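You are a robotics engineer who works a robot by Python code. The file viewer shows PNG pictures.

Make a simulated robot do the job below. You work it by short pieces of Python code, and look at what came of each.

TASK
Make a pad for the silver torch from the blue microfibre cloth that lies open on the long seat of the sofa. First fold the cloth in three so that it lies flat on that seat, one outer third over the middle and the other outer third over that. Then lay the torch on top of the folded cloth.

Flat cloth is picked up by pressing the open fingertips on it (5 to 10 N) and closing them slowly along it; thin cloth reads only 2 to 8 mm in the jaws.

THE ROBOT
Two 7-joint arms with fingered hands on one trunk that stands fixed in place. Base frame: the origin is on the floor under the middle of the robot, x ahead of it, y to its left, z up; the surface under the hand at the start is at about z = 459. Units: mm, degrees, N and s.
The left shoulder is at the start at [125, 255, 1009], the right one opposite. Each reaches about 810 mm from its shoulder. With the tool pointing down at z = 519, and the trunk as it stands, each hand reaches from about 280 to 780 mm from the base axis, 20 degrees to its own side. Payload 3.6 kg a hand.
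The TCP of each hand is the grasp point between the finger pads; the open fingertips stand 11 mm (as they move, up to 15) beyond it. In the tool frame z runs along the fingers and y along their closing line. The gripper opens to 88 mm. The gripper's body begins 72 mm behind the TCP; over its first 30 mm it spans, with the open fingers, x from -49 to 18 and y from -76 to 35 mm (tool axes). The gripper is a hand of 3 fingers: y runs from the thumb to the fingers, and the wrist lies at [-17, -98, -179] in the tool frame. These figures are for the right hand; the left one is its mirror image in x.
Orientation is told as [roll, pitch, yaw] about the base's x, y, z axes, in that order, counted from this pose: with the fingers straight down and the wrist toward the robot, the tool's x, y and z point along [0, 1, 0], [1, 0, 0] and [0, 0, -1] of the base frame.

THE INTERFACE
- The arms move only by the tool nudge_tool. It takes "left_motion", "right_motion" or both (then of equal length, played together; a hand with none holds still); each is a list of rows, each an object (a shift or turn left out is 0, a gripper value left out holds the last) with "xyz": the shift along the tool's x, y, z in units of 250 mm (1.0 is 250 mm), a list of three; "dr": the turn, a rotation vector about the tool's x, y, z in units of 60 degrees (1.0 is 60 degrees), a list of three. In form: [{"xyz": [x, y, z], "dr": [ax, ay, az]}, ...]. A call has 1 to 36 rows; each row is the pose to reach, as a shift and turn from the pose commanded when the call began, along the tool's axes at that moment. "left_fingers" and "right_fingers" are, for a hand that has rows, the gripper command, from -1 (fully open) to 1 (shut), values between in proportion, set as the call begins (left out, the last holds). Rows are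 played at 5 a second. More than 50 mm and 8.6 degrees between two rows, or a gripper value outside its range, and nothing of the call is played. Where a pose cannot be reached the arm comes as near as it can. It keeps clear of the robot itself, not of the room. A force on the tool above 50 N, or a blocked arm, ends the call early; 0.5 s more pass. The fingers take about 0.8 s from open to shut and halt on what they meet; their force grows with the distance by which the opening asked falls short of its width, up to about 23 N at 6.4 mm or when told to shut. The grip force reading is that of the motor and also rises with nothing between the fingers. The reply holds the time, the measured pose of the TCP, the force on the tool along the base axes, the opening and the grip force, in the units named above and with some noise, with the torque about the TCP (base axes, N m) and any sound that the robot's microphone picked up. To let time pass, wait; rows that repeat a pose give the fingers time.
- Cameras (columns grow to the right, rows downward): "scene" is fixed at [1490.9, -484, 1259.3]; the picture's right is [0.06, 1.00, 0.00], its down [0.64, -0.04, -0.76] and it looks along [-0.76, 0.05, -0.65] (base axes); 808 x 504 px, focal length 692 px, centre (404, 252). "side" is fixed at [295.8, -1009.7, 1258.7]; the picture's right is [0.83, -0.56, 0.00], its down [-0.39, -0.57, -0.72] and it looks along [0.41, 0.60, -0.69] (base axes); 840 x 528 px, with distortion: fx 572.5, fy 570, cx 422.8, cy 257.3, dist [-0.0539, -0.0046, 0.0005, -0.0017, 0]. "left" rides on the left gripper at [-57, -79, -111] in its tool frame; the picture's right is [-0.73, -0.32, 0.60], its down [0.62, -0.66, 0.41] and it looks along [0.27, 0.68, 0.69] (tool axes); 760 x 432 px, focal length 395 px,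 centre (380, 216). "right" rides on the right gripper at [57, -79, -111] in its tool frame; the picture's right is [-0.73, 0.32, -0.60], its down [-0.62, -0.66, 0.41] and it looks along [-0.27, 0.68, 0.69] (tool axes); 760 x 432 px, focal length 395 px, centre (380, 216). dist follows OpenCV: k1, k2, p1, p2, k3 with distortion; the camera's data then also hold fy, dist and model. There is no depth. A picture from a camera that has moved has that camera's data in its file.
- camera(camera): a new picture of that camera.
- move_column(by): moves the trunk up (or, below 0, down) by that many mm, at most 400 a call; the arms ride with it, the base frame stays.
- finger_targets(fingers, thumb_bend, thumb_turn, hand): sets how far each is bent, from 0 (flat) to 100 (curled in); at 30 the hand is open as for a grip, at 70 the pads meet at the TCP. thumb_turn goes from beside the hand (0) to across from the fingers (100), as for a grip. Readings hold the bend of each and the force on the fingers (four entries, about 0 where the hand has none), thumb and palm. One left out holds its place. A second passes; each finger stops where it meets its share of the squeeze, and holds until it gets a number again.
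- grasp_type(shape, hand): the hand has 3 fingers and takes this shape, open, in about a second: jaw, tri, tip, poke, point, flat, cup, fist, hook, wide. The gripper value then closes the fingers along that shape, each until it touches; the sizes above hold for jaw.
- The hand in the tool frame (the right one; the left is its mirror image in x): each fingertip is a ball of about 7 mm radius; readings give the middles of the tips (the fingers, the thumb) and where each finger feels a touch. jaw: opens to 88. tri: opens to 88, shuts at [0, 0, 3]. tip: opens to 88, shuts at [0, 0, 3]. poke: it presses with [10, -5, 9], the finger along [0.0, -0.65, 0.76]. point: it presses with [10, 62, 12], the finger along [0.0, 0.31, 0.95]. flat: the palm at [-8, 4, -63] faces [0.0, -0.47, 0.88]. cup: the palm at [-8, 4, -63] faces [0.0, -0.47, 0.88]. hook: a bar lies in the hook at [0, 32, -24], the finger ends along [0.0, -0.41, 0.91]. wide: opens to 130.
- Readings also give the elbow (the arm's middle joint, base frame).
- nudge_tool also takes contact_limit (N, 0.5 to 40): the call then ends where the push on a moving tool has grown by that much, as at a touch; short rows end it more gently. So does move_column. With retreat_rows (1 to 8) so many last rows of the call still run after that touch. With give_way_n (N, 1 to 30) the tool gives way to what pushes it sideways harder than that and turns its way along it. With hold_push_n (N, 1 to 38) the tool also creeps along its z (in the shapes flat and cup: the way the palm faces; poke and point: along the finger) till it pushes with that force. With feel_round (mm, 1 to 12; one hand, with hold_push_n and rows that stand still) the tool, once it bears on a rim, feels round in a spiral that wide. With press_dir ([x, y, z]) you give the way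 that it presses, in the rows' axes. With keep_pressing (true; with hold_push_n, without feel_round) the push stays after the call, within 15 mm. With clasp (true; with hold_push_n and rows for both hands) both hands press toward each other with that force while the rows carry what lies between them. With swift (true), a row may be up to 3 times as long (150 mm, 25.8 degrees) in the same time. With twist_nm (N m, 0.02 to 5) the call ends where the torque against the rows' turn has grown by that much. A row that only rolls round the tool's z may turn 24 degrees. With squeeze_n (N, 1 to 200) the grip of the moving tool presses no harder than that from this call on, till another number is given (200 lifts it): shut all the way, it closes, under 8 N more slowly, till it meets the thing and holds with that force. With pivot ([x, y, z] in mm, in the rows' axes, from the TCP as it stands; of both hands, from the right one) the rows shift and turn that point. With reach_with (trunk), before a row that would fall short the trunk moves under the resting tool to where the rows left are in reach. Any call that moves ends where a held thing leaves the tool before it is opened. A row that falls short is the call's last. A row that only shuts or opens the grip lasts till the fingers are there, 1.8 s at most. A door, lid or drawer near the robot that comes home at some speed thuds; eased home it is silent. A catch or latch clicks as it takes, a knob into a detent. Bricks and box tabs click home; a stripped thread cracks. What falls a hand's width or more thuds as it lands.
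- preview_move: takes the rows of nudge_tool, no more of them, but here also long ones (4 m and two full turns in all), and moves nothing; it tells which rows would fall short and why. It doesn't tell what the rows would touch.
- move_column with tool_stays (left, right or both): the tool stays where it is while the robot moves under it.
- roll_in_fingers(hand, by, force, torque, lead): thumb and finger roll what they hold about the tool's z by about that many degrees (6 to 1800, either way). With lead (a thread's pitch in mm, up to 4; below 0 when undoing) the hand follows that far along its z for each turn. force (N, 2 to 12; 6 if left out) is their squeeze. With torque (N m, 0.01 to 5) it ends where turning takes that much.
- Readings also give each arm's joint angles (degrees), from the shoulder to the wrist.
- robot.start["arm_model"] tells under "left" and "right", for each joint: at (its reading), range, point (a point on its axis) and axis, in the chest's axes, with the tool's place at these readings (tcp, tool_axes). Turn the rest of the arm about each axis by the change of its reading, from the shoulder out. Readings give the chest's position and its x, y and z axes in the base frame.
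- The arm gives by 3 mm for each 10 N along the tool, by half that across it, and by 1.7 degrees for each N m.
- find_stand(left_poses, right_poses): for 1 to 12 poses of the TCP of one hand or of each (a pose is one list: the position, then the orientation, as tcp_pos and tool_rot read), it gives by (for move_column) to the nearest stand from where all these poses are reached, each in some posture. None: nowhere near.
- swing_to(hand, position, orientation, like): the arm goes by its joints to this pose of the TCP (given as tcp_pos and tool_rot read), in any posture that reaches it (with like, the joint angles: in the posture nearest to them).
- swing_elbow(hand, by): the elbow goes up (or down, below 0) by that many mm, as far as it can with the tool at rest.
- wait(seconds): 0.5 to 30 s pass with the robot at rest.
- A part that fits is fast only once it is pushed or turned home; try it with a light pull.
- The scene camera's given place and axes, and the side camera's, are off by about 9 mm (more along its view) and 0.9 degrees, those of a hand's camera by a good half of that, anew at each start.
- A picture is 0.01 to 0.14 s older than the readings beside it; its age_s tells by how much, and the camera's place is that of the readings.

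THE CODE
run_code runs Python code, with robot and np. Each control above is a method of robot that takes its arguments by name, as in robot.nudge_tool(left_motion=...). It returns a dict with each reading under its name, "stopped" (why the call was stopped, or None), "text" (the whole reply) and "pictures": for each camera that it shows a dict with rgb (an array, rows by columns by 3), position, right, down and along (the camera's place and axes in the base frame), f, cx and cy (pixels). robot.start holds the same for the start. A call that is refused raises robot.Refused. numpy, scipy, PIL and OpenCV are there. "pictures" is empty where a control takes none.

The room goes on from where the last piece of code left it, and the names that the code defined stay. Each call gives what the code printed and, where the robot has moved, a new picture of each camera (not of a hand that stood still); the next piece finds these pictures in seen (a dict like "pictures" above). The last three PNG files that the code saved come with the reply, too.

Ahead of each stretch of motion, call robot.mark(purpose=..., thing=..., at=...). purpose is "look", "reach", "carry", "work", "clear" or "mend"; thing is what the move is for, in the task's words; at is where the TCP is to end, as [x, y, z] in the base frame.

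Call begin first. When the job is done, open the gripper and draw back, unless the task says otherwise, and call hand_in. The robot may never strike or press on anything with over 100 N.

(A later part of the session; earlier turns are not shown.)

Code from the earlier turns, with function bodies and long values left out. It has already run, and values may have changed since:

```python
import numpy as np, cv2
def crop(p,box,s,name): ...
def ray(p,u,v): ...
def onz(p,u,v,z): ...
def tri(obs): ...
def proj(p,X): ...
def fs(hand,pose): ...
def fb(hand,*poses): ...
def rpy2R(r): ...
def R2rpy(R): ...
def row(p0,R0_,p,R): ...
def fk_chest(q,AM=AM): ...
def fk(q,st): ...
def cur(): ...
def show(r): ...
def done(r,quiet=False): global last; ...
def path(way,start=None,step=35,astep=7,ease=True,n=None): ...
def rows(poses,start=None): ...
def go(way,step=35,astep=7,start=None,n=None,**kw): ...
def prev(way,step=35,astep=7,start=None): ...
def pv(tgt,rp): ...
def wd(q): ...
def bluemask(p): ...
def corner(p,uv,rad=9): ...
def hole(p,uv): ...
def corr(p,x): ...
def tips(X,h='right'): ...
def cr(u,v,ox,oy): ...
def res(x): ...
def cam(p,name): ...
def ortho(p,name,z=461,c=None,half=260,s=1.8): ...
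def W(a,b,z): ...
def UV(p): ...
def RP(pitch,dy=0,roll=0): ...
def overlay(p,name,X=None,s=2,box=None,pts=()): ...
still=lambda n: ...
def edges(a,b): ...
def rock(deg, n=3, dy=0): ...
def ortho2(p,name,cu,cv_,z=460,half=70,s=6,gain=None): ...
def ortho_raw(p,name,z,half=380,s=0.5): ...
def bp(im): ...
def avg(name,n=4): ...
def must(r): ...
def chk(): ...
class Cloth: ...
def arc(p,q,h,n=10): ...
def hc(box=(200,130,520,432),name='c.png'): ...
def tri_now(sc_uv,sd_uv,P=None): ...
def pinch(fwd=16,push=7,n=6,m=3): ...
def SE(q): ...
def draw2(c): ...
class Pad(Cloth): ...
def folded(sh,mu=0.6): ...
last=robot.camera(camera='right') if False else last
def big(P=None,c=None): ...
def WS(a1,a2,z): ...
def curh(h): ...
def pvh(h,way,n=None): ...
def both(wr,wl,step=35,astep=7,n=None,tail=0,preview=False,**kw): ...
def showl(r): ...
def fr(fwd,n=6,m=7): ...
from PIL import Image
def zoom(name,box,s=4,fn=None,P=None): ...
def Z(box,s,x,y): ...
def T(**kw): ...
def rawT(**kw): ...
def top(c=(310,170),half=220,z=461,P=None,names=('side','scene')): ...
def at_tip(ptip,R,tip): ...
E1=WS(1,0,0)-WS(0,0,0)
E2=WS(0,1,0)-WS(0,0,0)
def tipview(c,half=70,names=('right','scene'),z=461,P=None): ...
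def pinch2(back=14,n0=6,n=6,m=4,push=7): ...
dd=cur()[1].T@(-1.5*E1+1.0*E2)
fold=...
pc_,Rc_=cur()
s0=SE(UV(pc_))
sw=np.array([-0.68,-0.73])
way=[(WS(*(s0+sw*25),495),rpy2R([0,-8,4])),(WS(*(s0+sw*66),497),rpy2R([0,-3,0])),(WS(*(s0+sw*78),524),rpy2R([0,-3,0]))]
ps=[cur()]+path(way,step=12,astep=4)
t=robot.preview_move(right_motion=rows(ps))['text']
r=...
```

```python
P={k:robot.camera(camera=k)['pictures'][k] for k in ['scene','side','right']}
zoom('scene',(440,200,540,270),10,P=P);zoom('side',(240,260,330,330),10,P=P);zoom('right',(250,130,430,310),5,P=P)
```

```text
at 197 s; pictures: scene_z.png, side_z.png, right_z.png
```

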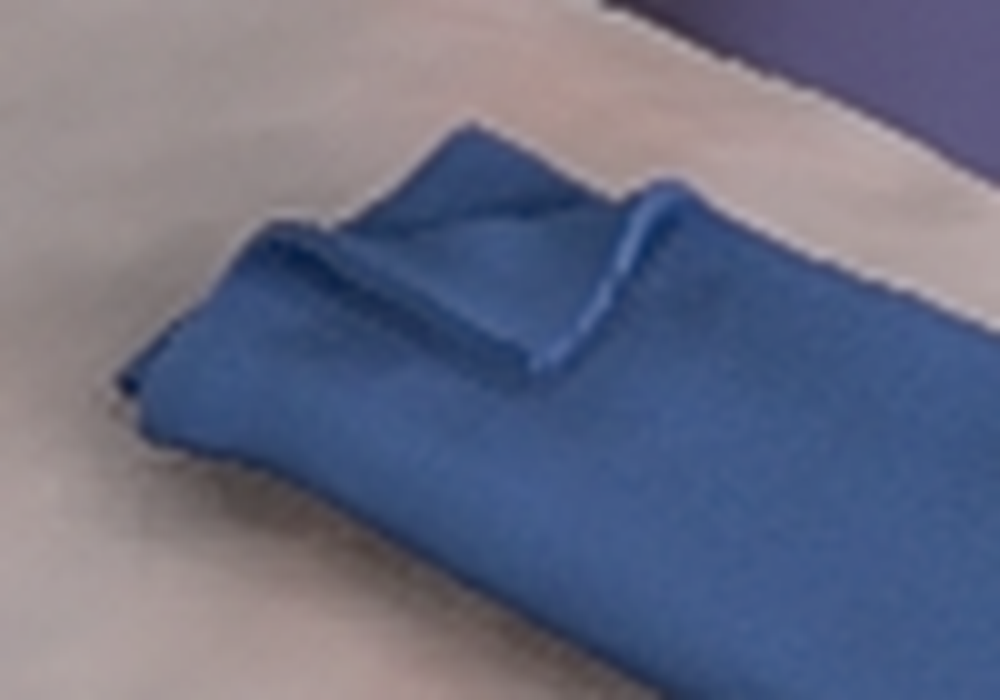

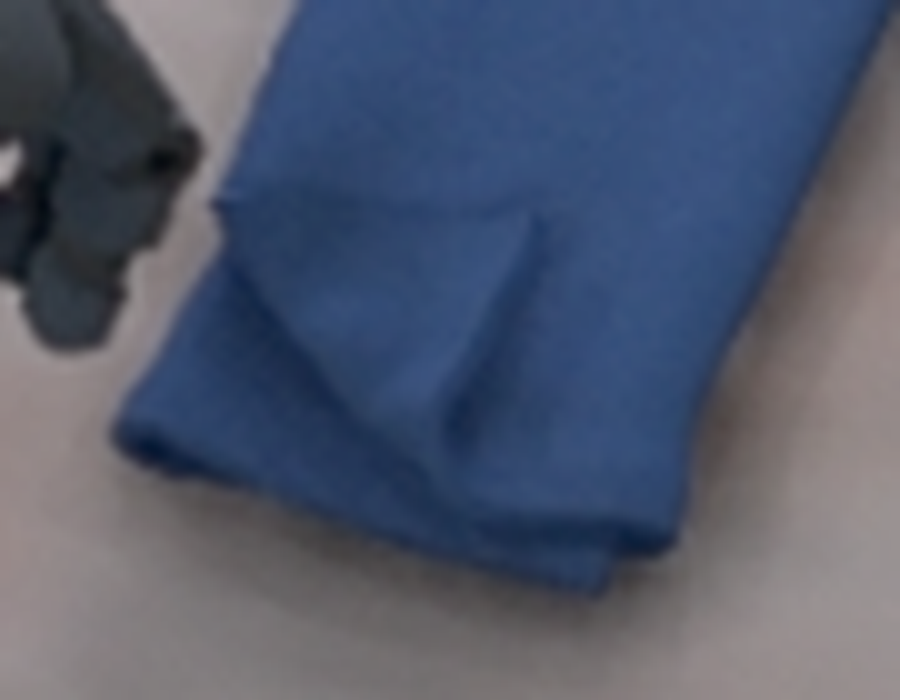

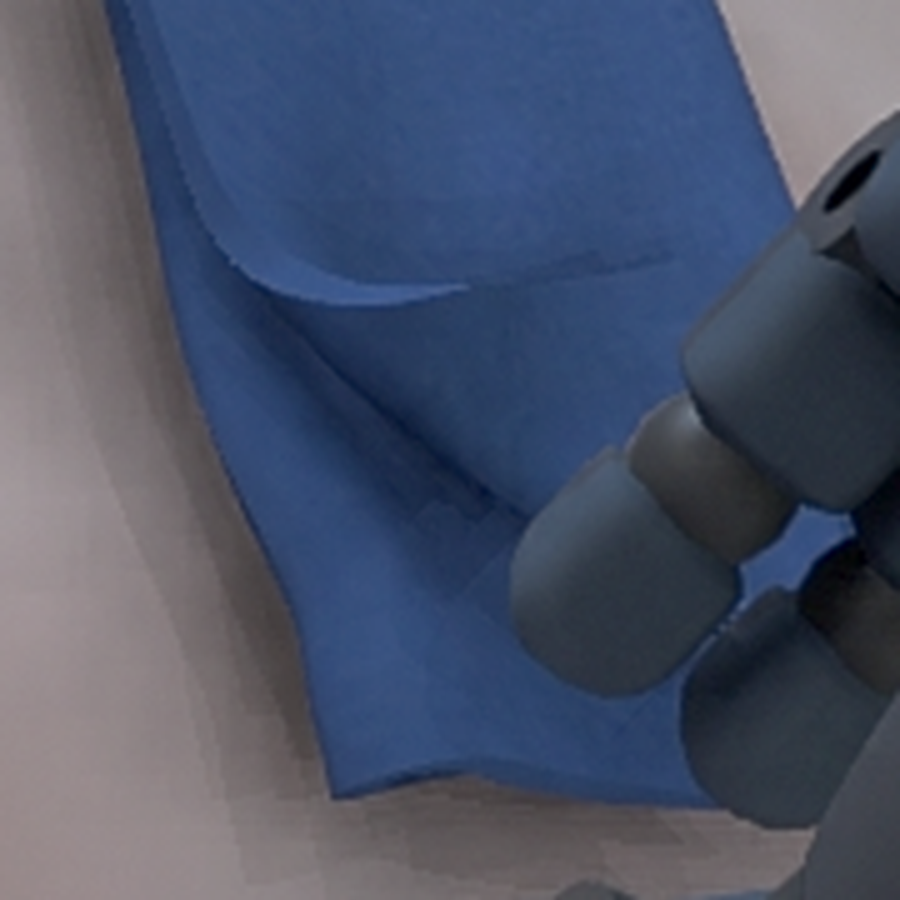

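```python
bs,bd,br=(440,200),(240,260),(250,130)
print('tip',T(scene=Z(bs,10,540,362),side=Z(bd,10,533,208)))
print('tip r',T(scene=Z(bs,10,540,362),right=Z(br,5,680,255)))
print('crease near',T(scene=Z(bs,10,670,184),side=Z(bd,10,214,204)))
print('crease near r',T(scene=Z(bs,10,670,184),right=Z(br,5,270,290)))
print('crease side',T(scene=Z(bs,10,270,228),side=Z(bd,10,440,440)))
print('fold2 R',T(scene=Z(bs,10,145,432),side=Z(bd,10,675,540)))
print('flap1 R',T(scene=Z(bs,10,116,382),side=Z(bd,10,600,596)))
print('fold1 R',T(scene=Z(bs,10,470,122),side=Z(bd,10,112,436)))
print('C top',T(scene=Z((400,190),5,1176,428),side=(301.0,198.5)))
print('fold2 L',T(scene=Z((400,190),5,1040,640),side=(349.5,203.5)))
```

```text
tip (array([224., 116.]), np.float64(485.3), [0.7, 0.7])
tip r (array([223., 114.]), np.float64(482.3), [0.5, 0.5])
crease near (array([212.,  58.]), np.float64(487.1), [1.0, 1.0])
crease near r (array([212.,  53.]), np.float64(483.0), [3.7, 3.7])
crease side (array([165., 120.]), np.float64(487.2), [0.1, 0.1])
fold2 R (array([168., 160.]), np.float64(464.6), [0.1, 0.1])
flap1 R (array([154., 150.]), np.float64(463.2), [0.1, 0.1])
fold1 R (array([164.,  55.]), np.float64(475.3), [0.1, 0.1])
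C top (array([466.,  46.]), np.float64(484.9), [0.5, 0.5])
fold2 L (array([478., 153.]), np.float64(475.1), [2.0, 2.0])
at 197 s; pictures: none, as the robot has not moved
```

```python
Rb=rpy2R([0,20,8]);ft=[0,26.5,3.2];nb=np.array([0.81,0.59]);tp=np.array([224,115.])
def FB(s,z,R=Rb): return (at_tip(WS(*(tp+nb*s),z),R,ft),R)
way1=[FB(-20,528,rpy2R([0,12,5])),FB(18,508),FB(20,484)]
way2=[FB(8,482.5),FB(-10,483),FB(-28,494),FB(-46,503),FB(-75,501),FB(-88,520,rpy2R([0,16,8]))]
t=robot.preview_move(right_motion=rows(path(way1+way2,step=25)))['text'];print(t[:200])
if t.startswith('every'):
    robot.mark(purpose='mend',thing='blue microfibre cloth',at=list(map(float,way2[-1][0])))
    r=go(way1,step=22,astep=5,right_fingers=0.42)
    print(SE(UV(tips(last))),tips(last)[:,2])
    hc((200,130,520,400),'h.png') if False else zoom('right',(220,130,500,400),3)
    zoom('scene',(440,190,540,270),9);zoom('side',(230,250,330,330),9)
```

```text
every row is in reach
right fingertips at the last pose, as now bent (base frame): [[425.0, -268.0, 523.0], [428.0, -288.0, 523.0], [394.0, -283.0, 532.0]]
t 199.6 stop None pos [518.2, -263.5, 495.9] rot [0.0, 20.0, 8.3] F [0.5, 0.2, -0.4] M [-0.01, 0.02, -0.04] w 36.0 gf 0.1
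   bend [53.0, 54.0, 100.0] ff [0.0, 0.0, 0.0, 0.0, 0.1, 0.0] tips [[9.9, 25.6, 4.2], [-9.6, 25.9, 4.3], [-0.2, -26.6, 2.8]] q [101.3, 54.9, -117.5, 112.7, 47.9, -51.6, 68.6]
[[244.3 117.9]
 [232.9 133.8]
 [199.2  97.2]] [483.2 483.  502.4]
at 200 s; pictures: scene, right, side, right_z.png, scene_z.png, side_z.png
```

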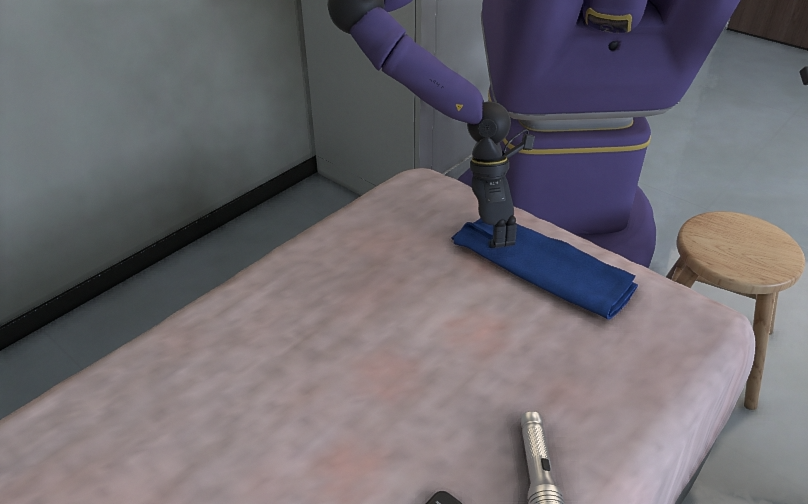

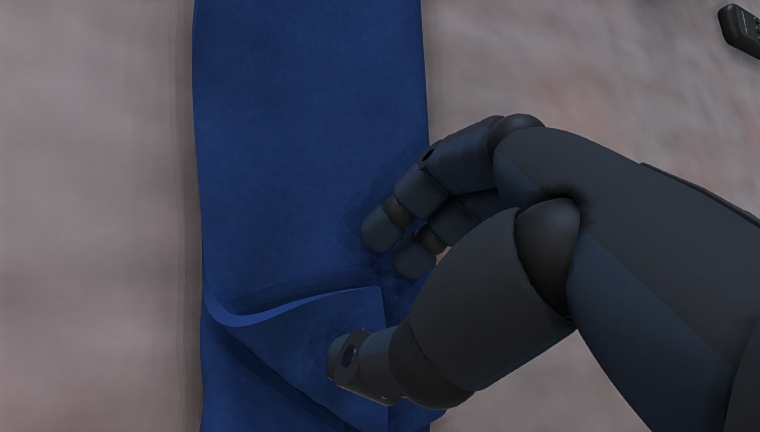

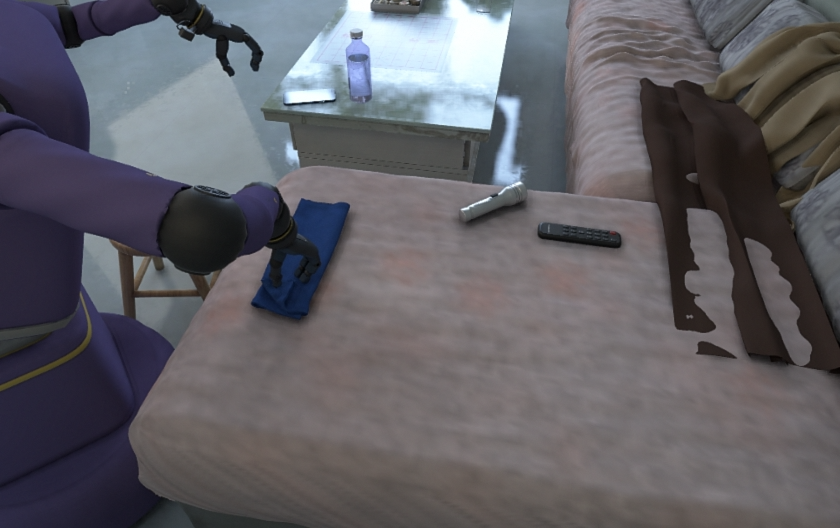

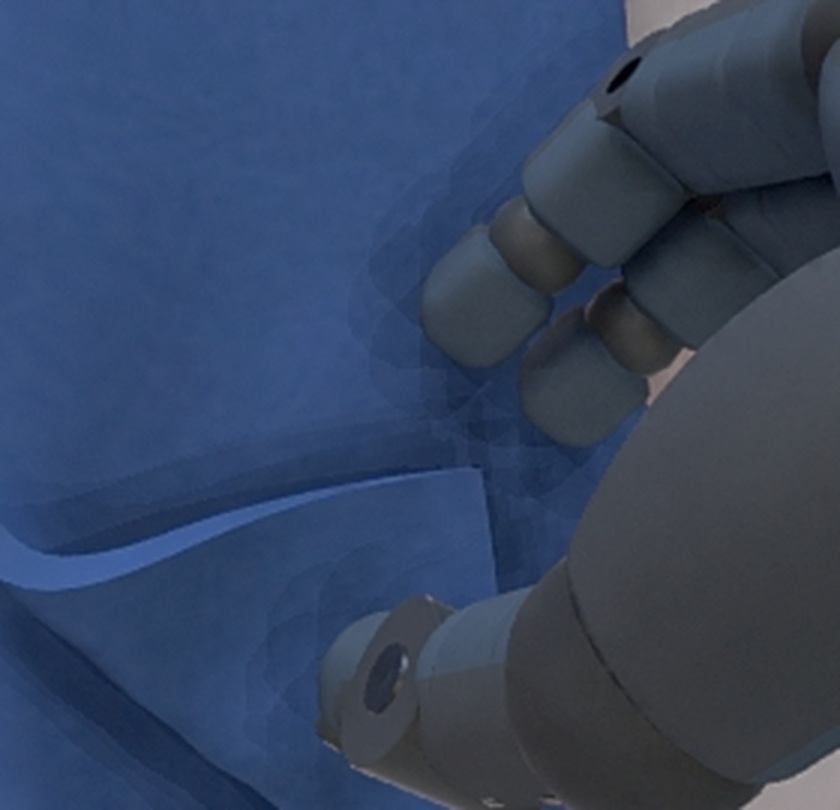

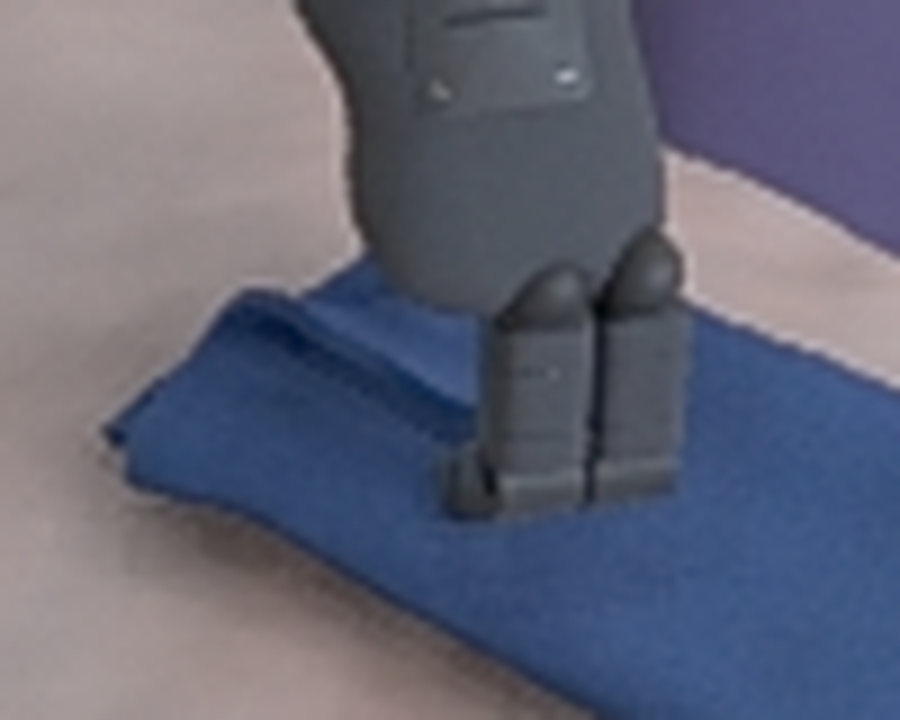

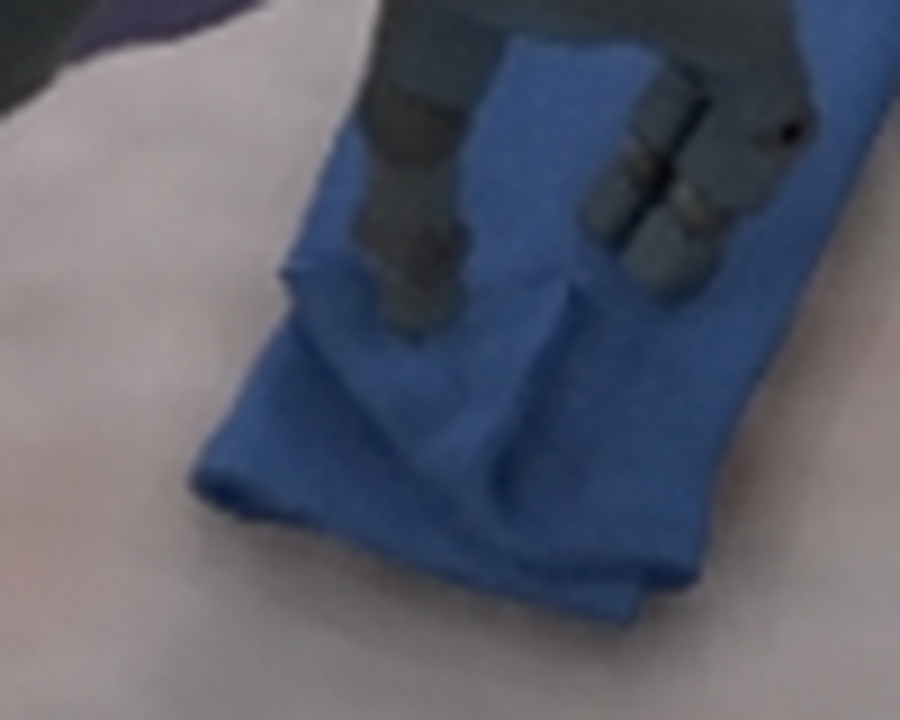

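```python
Pold=P;P={k:robot.camera(camera=k)['pictures'][k] for k in ['scene','side','right']}
print(T(right=Z((220,130),3,483,468),side=Z((230,250),9,572,284)))
X,e=tri([(cam(P['right'],'right'),*Z((220,130),3,483,468)),(cam(Pold['scene'],'scene'),*Z(bs,10,540,358))]);print(SE(UV(X)),X[2],e)
X,e=tri([(cam(P['right'],'right'),*Z((220,130),3,483,468)),(cam(Pold['right'],'right'),*Z(br,5,680,255))]);print(SE(UV(X)),X[2],e)
print('finger',T(right=Z((220,130),3,582,385),side=Z((230,250),9,672,258)), proj(cam(P['right'],'right'),tips(last)),Z((220,130),3,582,385))
```

```text
(array([222., 118.]), np.float64(486.9), [0.4, 0.4])
[223.2 117.6] 486.3765533090176 [1.1, 1.1]
[223.8 119.4] 479.6052932251111 [2.6, 2.6]
finger (array([233., 135.]), np.float64(486.1), [0.1, 0.1]) [[374.9 232.8]
 [408.  259.5]
 [349.6 356.9]] (413.66666666666663, 258.0)
at 200 s; pictures: none, as the robot has not moved
```

```python
ft=[0,25.7,4.2];tp=np.array([223,117.])
way2=[FB(9,480.3),FB(-12,480.3),FB(-30,491),FB(-47,500),FB(-78,499),FB(-90,520,rpy2R([0,16,8]))]
r=go(way2,step=9,astep=4)
P=top();zoom('scene',(400,190,650,380),5,P=P)
```

```text
t 203.2 stop None pos [411.7, -282.0, 532.5] rot [-0.3, 16.1, 7.4] F [-0.9, -0.3, 0.2] M [0.0, 0.0, -0.02] w 36.0 gf 0.0
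   bend [53.0, 54.0, 100.0] ff [0.0, 0.1, 0.0, 0.0, 0.0, 0.0] tips [[9.9, 25.6, 4.2], [-9.6, 25.9, 4.3], [-0.2, -26.6, 2.8]] q [97.9, 72.7, -119.7, 138.0, 28.6, -59.9, 78.0]
at 203 s; pictures: scene, right, side, a.png, b.png, scene_z.png
```

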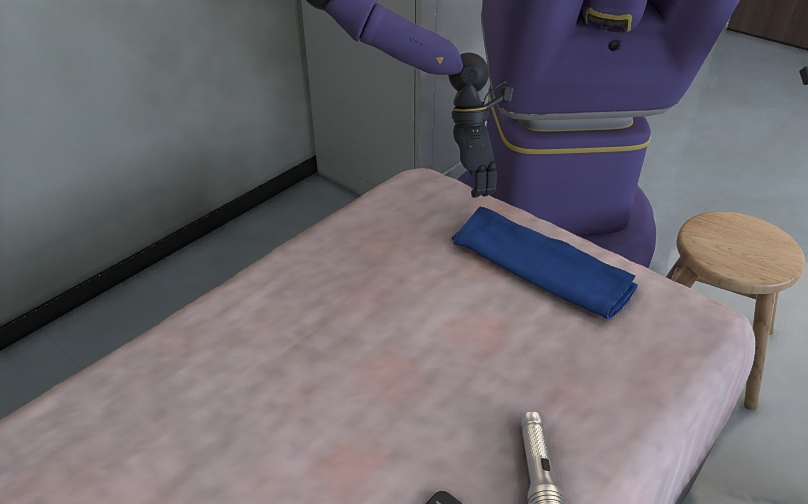

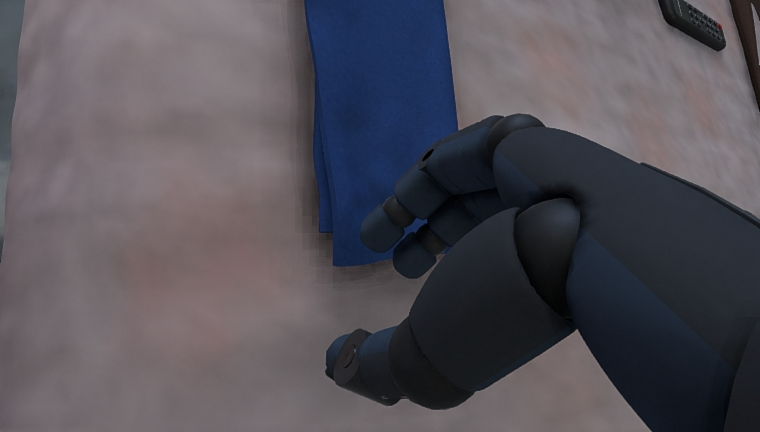

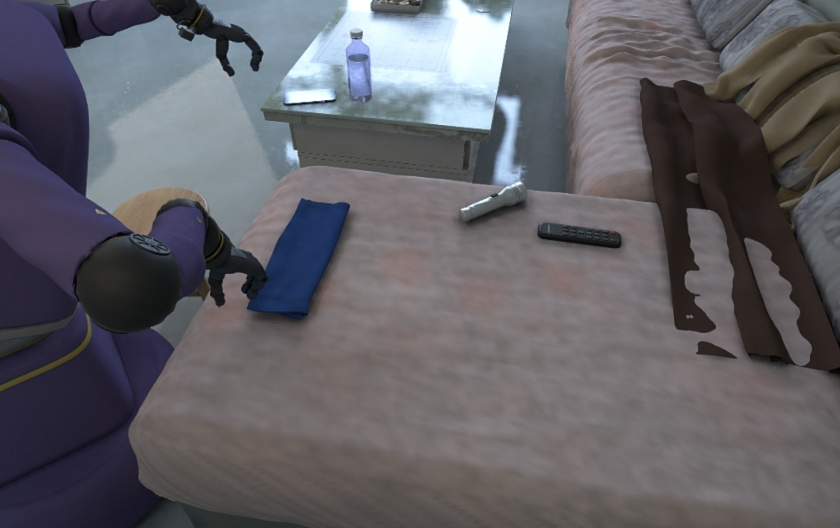

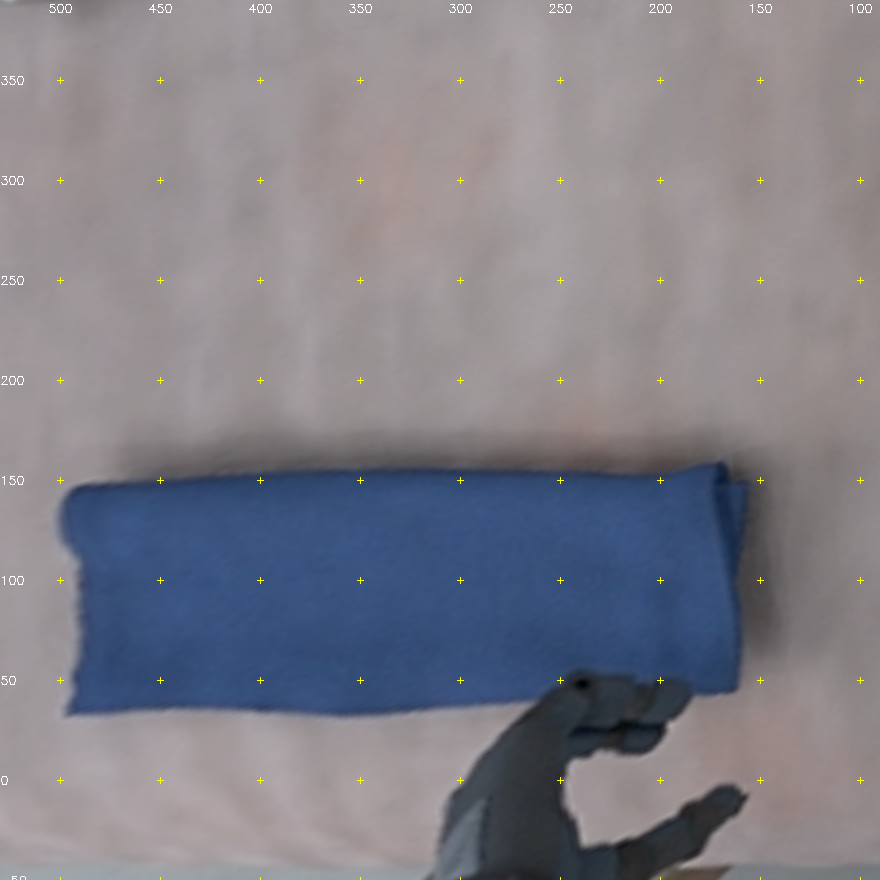

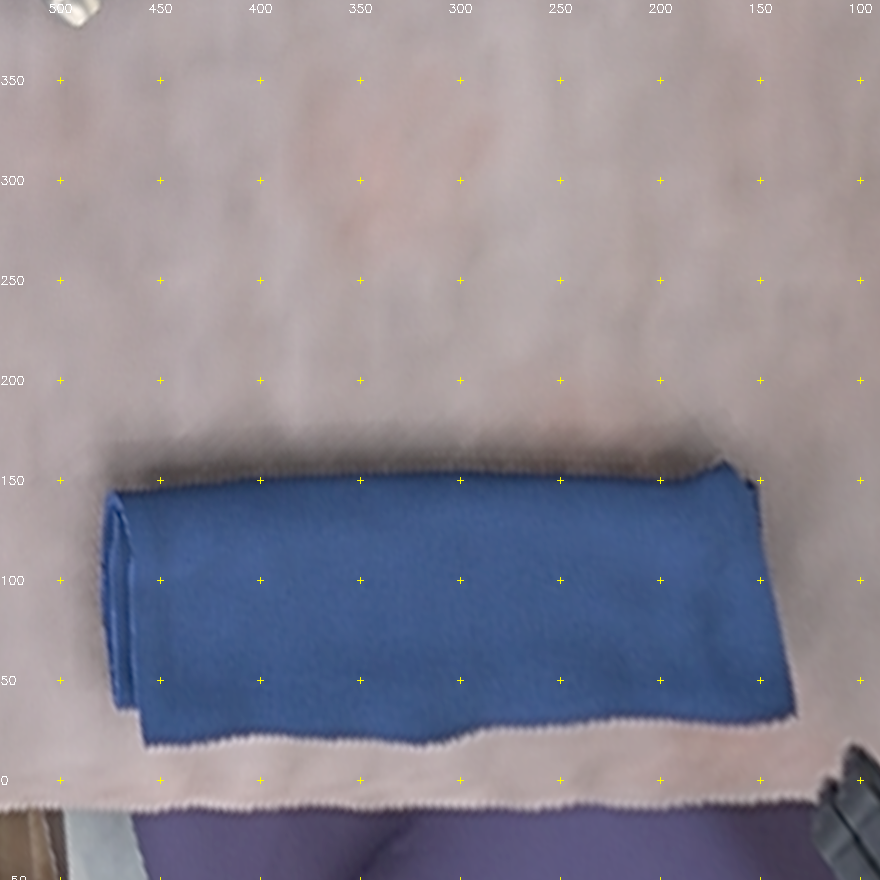

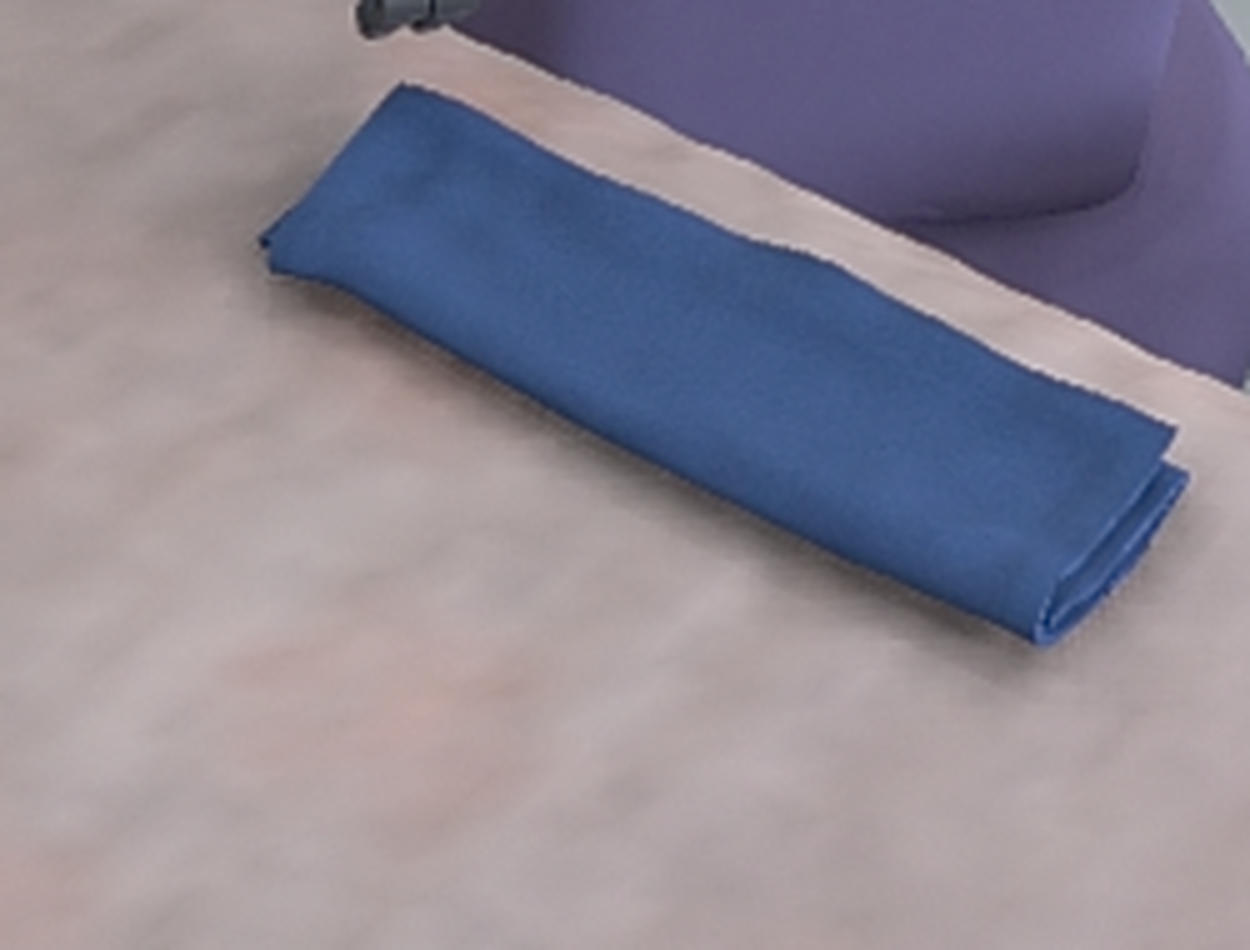

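```python
P={k:robot.camera(camera=k)['pictures'][k] for k in ['scene','side']}
zoom('scene',(490,400,590,504),9,P=P);zoom('side',(450,170,540,235),11,P=P)
print(robot.find_stand(right_poses=[[985,-278,478,0,-35,0]])['text'])
print(robot.find_stand(right_poses=[[940,-274,478,0,-35,0]])['text'])
def topb(c,half,z,P,names=('side','scene')):
    ims=[]
    for k in names:
        n=700;s=n/2/half;aa=half-(np.arange(n)+.5)/s
        Xg,Yg=np.meshgrid(aa+c[0],aa+c[1],indexing='ij')
        q=proj(cam(P[k],k),np.c_[Xg.ravel(),Yg.ravel(),np.full(n*n,z)]).reshape(n,n,2).astype(np.float32)
        im=cv2.remap(P[k]['rgb'],q[...,0],q[...,1],cv2.INTER_CUBIC)
        px=lambda g,h:(int((half-(h-c[1]))*s),int((half-(g-c[0]))*s))
        for g in range(400,1300,20):
            for h in range(-700,100,20): cv2.drawMarker(im,px(g,h),(255,255,0),cv2.MARKER_CROSS,5,1)
            cv2.putText(im,str(g),(0,px(g,0)[1]+4),0,0.4,(255,255,255),1)
        for h in range(-700,100,20): cv2.putText(im,str(h),(px(0,h)[0]-18,12),0,0.4,(255,255,255),1)
        ims.append(im)
    Image.fromarray(np.hstack(ims)).save('t.png')
topb((990,-280),110,475,P)
```

```text
by: None
by: None
at 203 s; pictures: scene, side, scene_z.png, side_z.png, t.png
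```

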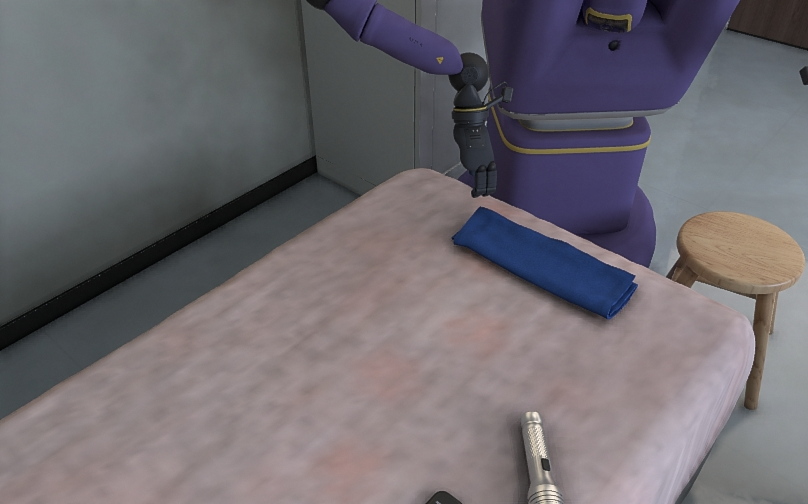

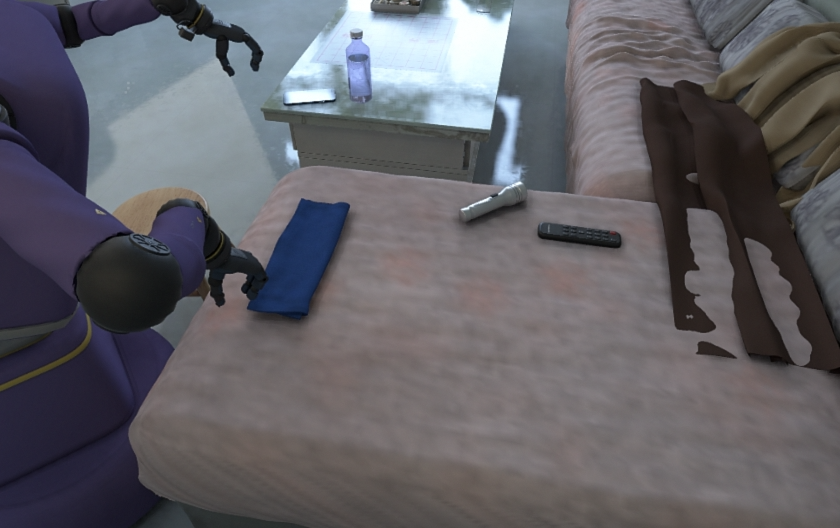

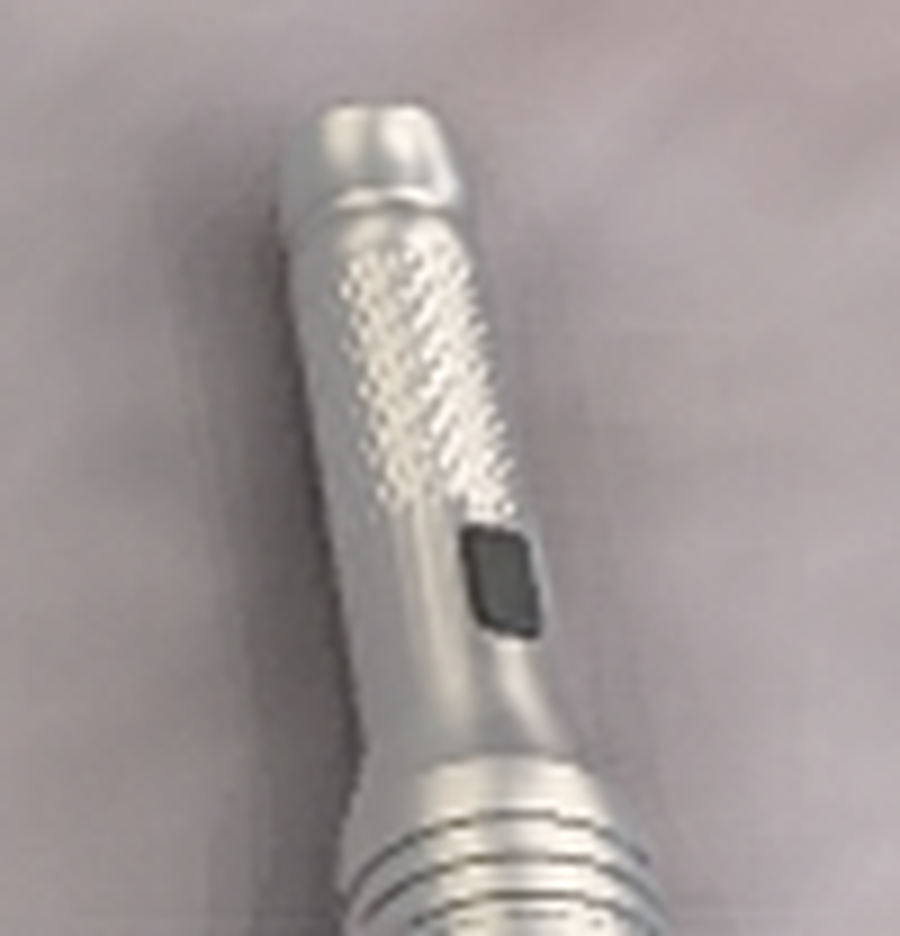

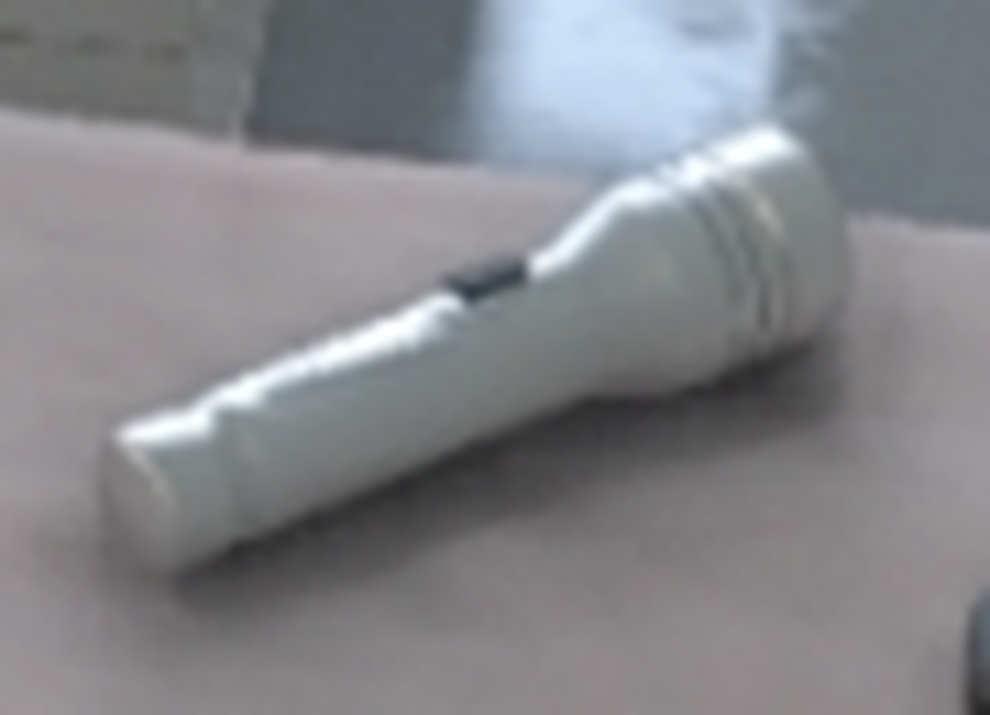

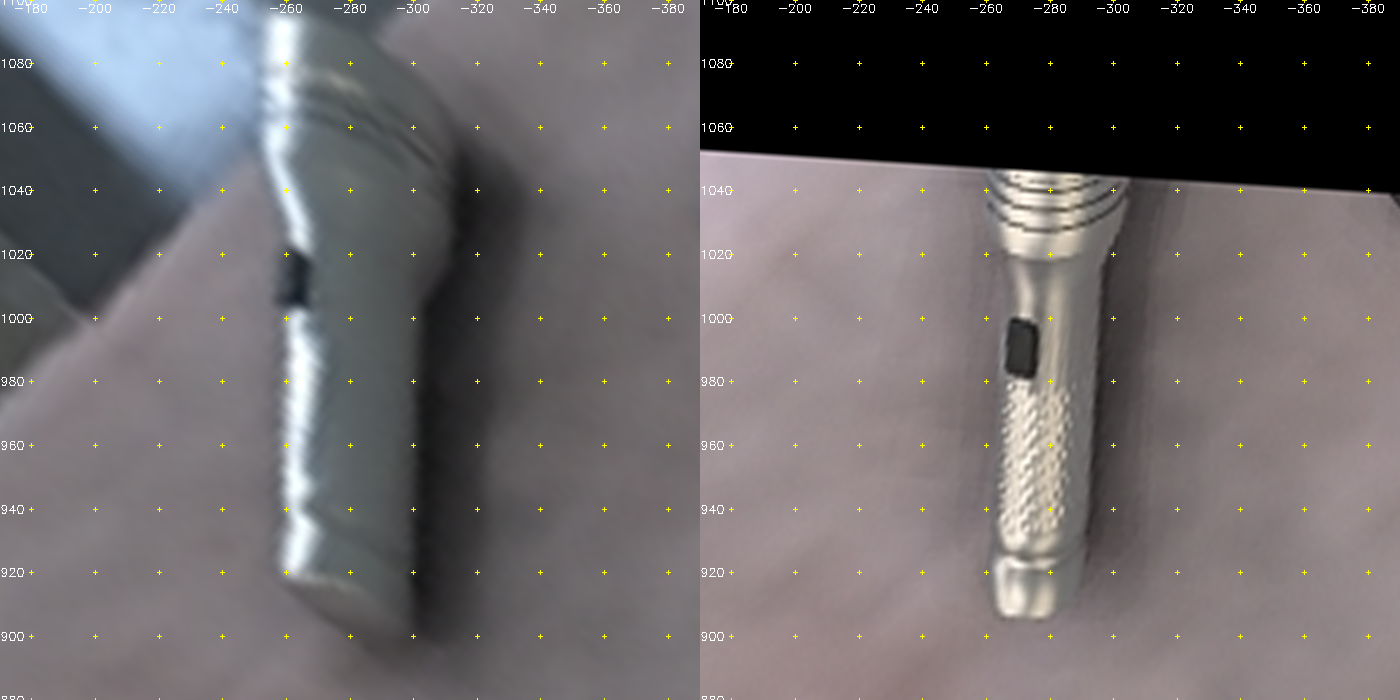

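```python
way=[(np.array([520,-279,585.]),rpy2R([0,9,4])),(np.array([770,-276,612.]),rpy2R([0,-8,-3]))]
t=robot.preview_move(right_motion=rows(path(way,step=40)))['text'];print(t[:200])
if t.startswith('every'):
    robot.mark(purpose='reach',thing='silver torch',at=[865.,-274.,478.])
    r=go(way,step=40,right_fingers=-1)
    r=done(robot.move_column(by=-61))
    print(r['text'][-200:])
    r=done(robot.finger_targets(fingers=8,thumb_bend=0,thumb_turn=0,hand='right'))
    print(tips(last),r['right_elbow'])
```

```text
every row is in reach
right fingertips at the last pose, as now bent (base frame): [[797.0, -265.0, 611.0], [796.0, -285.0, 611.0], [744.0, -273.0, 605.0]]
t 206.1 stop None pos [769.7, -274.3, 611.6] rot [0.0, -7.8, -2.7] F [-0.1, 0.6, 0.0] M [-0.01, -0.01, -0.01] w 129.7 gf 0.0
   bend [14.0, 0.0, 100.0] ff [0.0, 0.0, 0.0, 0.0, 0.1, 0.1] tips [[9.3, 72.2, -10.9], [-10.7, 73.3, -11.6], [-1.0, -72.8, -13.6]] q [107.6, 41.4, -106.3, 81.4, 43.7, -43.3, 69.9]
t 207.4 stop None pos [769.3, -274.5, 552.0] rot [0.1, -7.9, -3.1] F [-0.2, -1.1, -0.3] M [0.01, 0.04, 0.03] w 129.7 gf 0.1
   bend [14.0, 0.0, 100.0] ff [0.1, 0.0, 0.0, 0.1, 0.0, 0.0] tips [[9.3, 72.2, -10.9], [-10.7, 73.3, -11.6], [-1.0, -72.8, -13.6]] q [76.5, 40.7, -51.6, 91.0, 28.5, -63.7, 46.0]
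elbow: [399.2, -443.6, 695.9]
trunk travel left (down, up): [0.0, 757.0]
chest position: [187.3, -0.6, 858.3]
chest axes: [[0.8785, -0.0001, -0.4778], [0.0001, 1.0, 0.0001], [0.4778, -0.0001, 0.8785]]
t 208.7 stop None pos [770.4, -274.2, 549.3] rot [0.2, -7.8, -3.1] F [-0.3, 0.0, -0.4] M [0.02, 0.01, -0.01] w 129.6 gf 0.1
   bend [10.0, 11.0, 73.0] ff [0.0, 0.1, 0.0, 0.0, 0.0, 0.1] tips [[10.3, 77.8, -8.0], [-9.9, 78.4, -8.0], [30.4, -65.5, -8.5]] q [76.6, 40.5, -51.8, 90.7, 28.6, -63.5, 46.1]
[[ 846.8 -268.1  567.8]
 [ 846.3 -288.3  567.8]
 [ 706.1 -240.3  548.9]] [400.1, -437.7, 693.2]
at 209 s; pictures: scene, right, left, side
```

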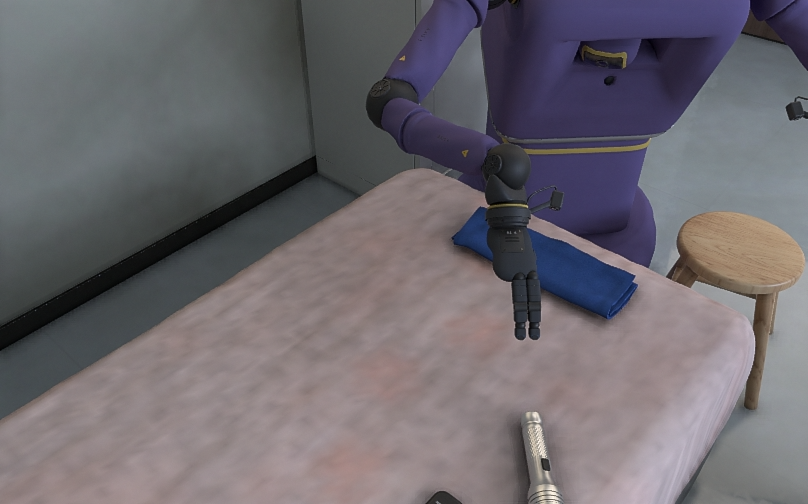

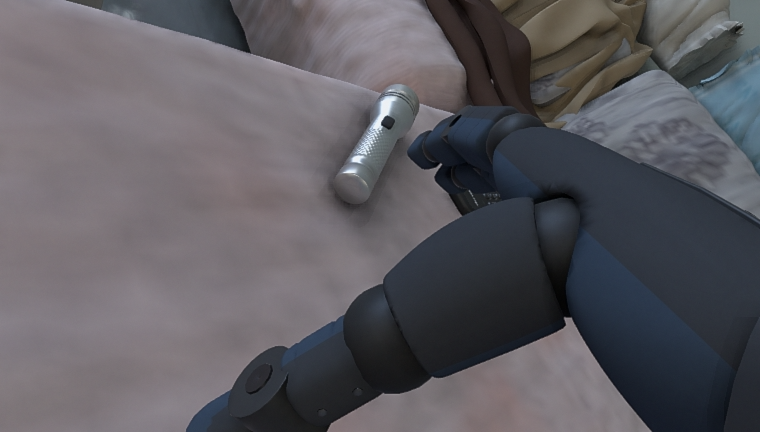

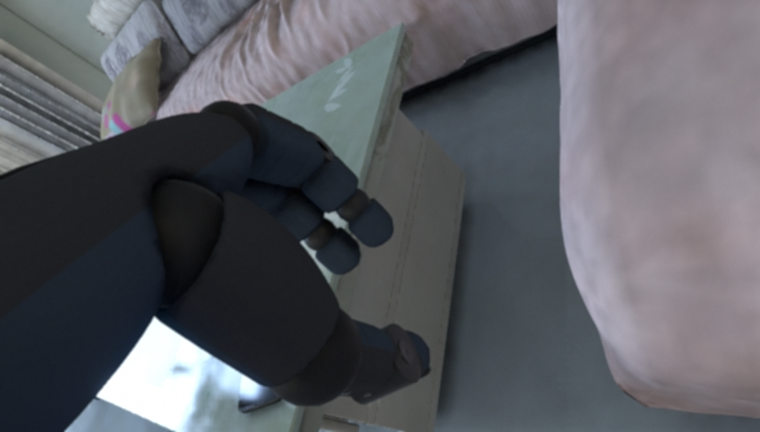

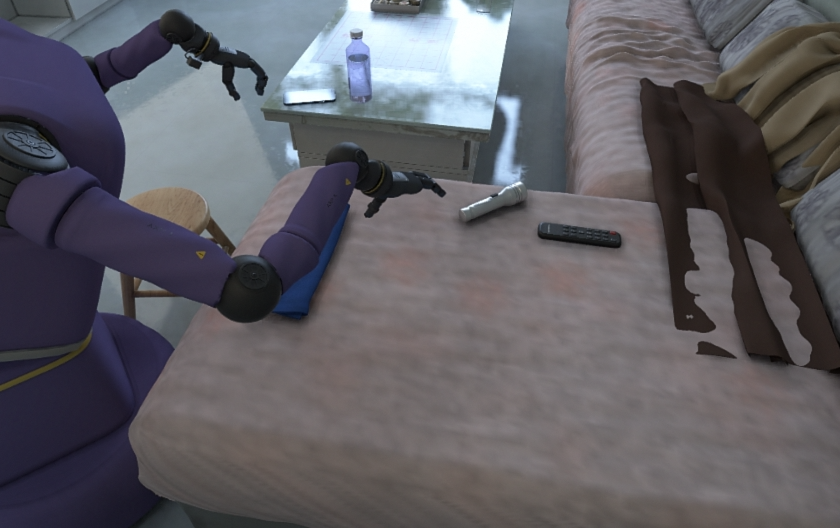

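```python
P={k:robot.camera(camera=k)['pictures'][k] for k in ['scene','side','right']}
def torch_pts(tail,head_deg,tilt=0):
    h=np.radians(head_deg);ax=np.array([np.cos(h)*np.cos(np.radians(tilt)),np.sin(h)*np.cos(np.radians(tilt)),np.sin(np.radians(tilt))]);lt=np.array([-np.sin(h),np.cos(h),0]);up=np.cross(ax,lt)
    out=[]
    for s,rad in [(0,14.5),(18,14.5),(60,14.5),(100,14.5),(120,22),(152,23)]:
        th=np.linspace(0,2*np.pi,40);out.append(np.array(tail)+ax*s+rad*(np.cos(th)[:,None]*lt+np.sin(th)[:,None]*up))
    return out
def torch_overlay(P,tail,hd,tilt=0,half=70,s=5):
    ims=[]
    for k in P:
        rings=torch_pts(tail,hd,tilt);pc=cam(P[k],k);c=proj(pc,rings[2].mean(0))[0];hf=half if k in('scene','side') else half*2;sc=s*half/hf
        M=np.array([[sc,0,-(c[0]-hf)*sc],[0,sc,-(c[1]-hf)*sc]])
        im=cv2.warpAffine(P[k]['rgb'],M,(2*half*s,2*half*s),flags=cv2.INTER_CUBIC)
        for rg in rings:
            q=proj(pc,rg)@M[:,:2].T+M[:,2]
            for pt in q: cv2.circle(im,tuple(int(round(z_)) for z_ in pt),1,(255,0,0),-1)
        ims.append(im)
    Image.fromarray(np.hstack(ims)).save('t.png')
print(T(right=(352,186),side=Z((450,170),11,130,500)))
X,e=tri([(cam(P['right'],'right'),352,186),(cam(P['side'],'side'),*Z((450,170),11,130,500))]);print(X,e)
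X,e=tri([(cam(P['right'],'right'),388,122.5),(cam(P['side'],'side'),*Z((450,170),11,488,278)),(cam(P['scene'],'scene'),*Z((490,400),9,502,582))]);print(X,e)
torch_overlay(P,[912,-275.5,473],-3,2.5,half=60)
Rt=rpy2R([0,-3,-3]);ftt=np.array(last['right_fingertips'])[:2].mean(0)
way=[(at_tip([925,-276,535],Rt,ftt),Rt),(at_tip([946,-277.3,492],Rt,ftt),Rt)]
prev(way)
```

```text
(array([492., 397.]), np.float64(472.0), [0.1, 0.1])
[ 911.1 -274.7  472. ] [0.1, 0.1]
[ 998.9 -275.9  488.3] [1.8, 0.9, 1.2]
every row is in reach
right fingertips at the last pose, as now bent (base frame): [[946.0, -266.0, 494.0], [945.0, -286.0, 494.0], [804.0, -240.0, 487.0]]
at 209 s; pictures: scene, side, t.png
```

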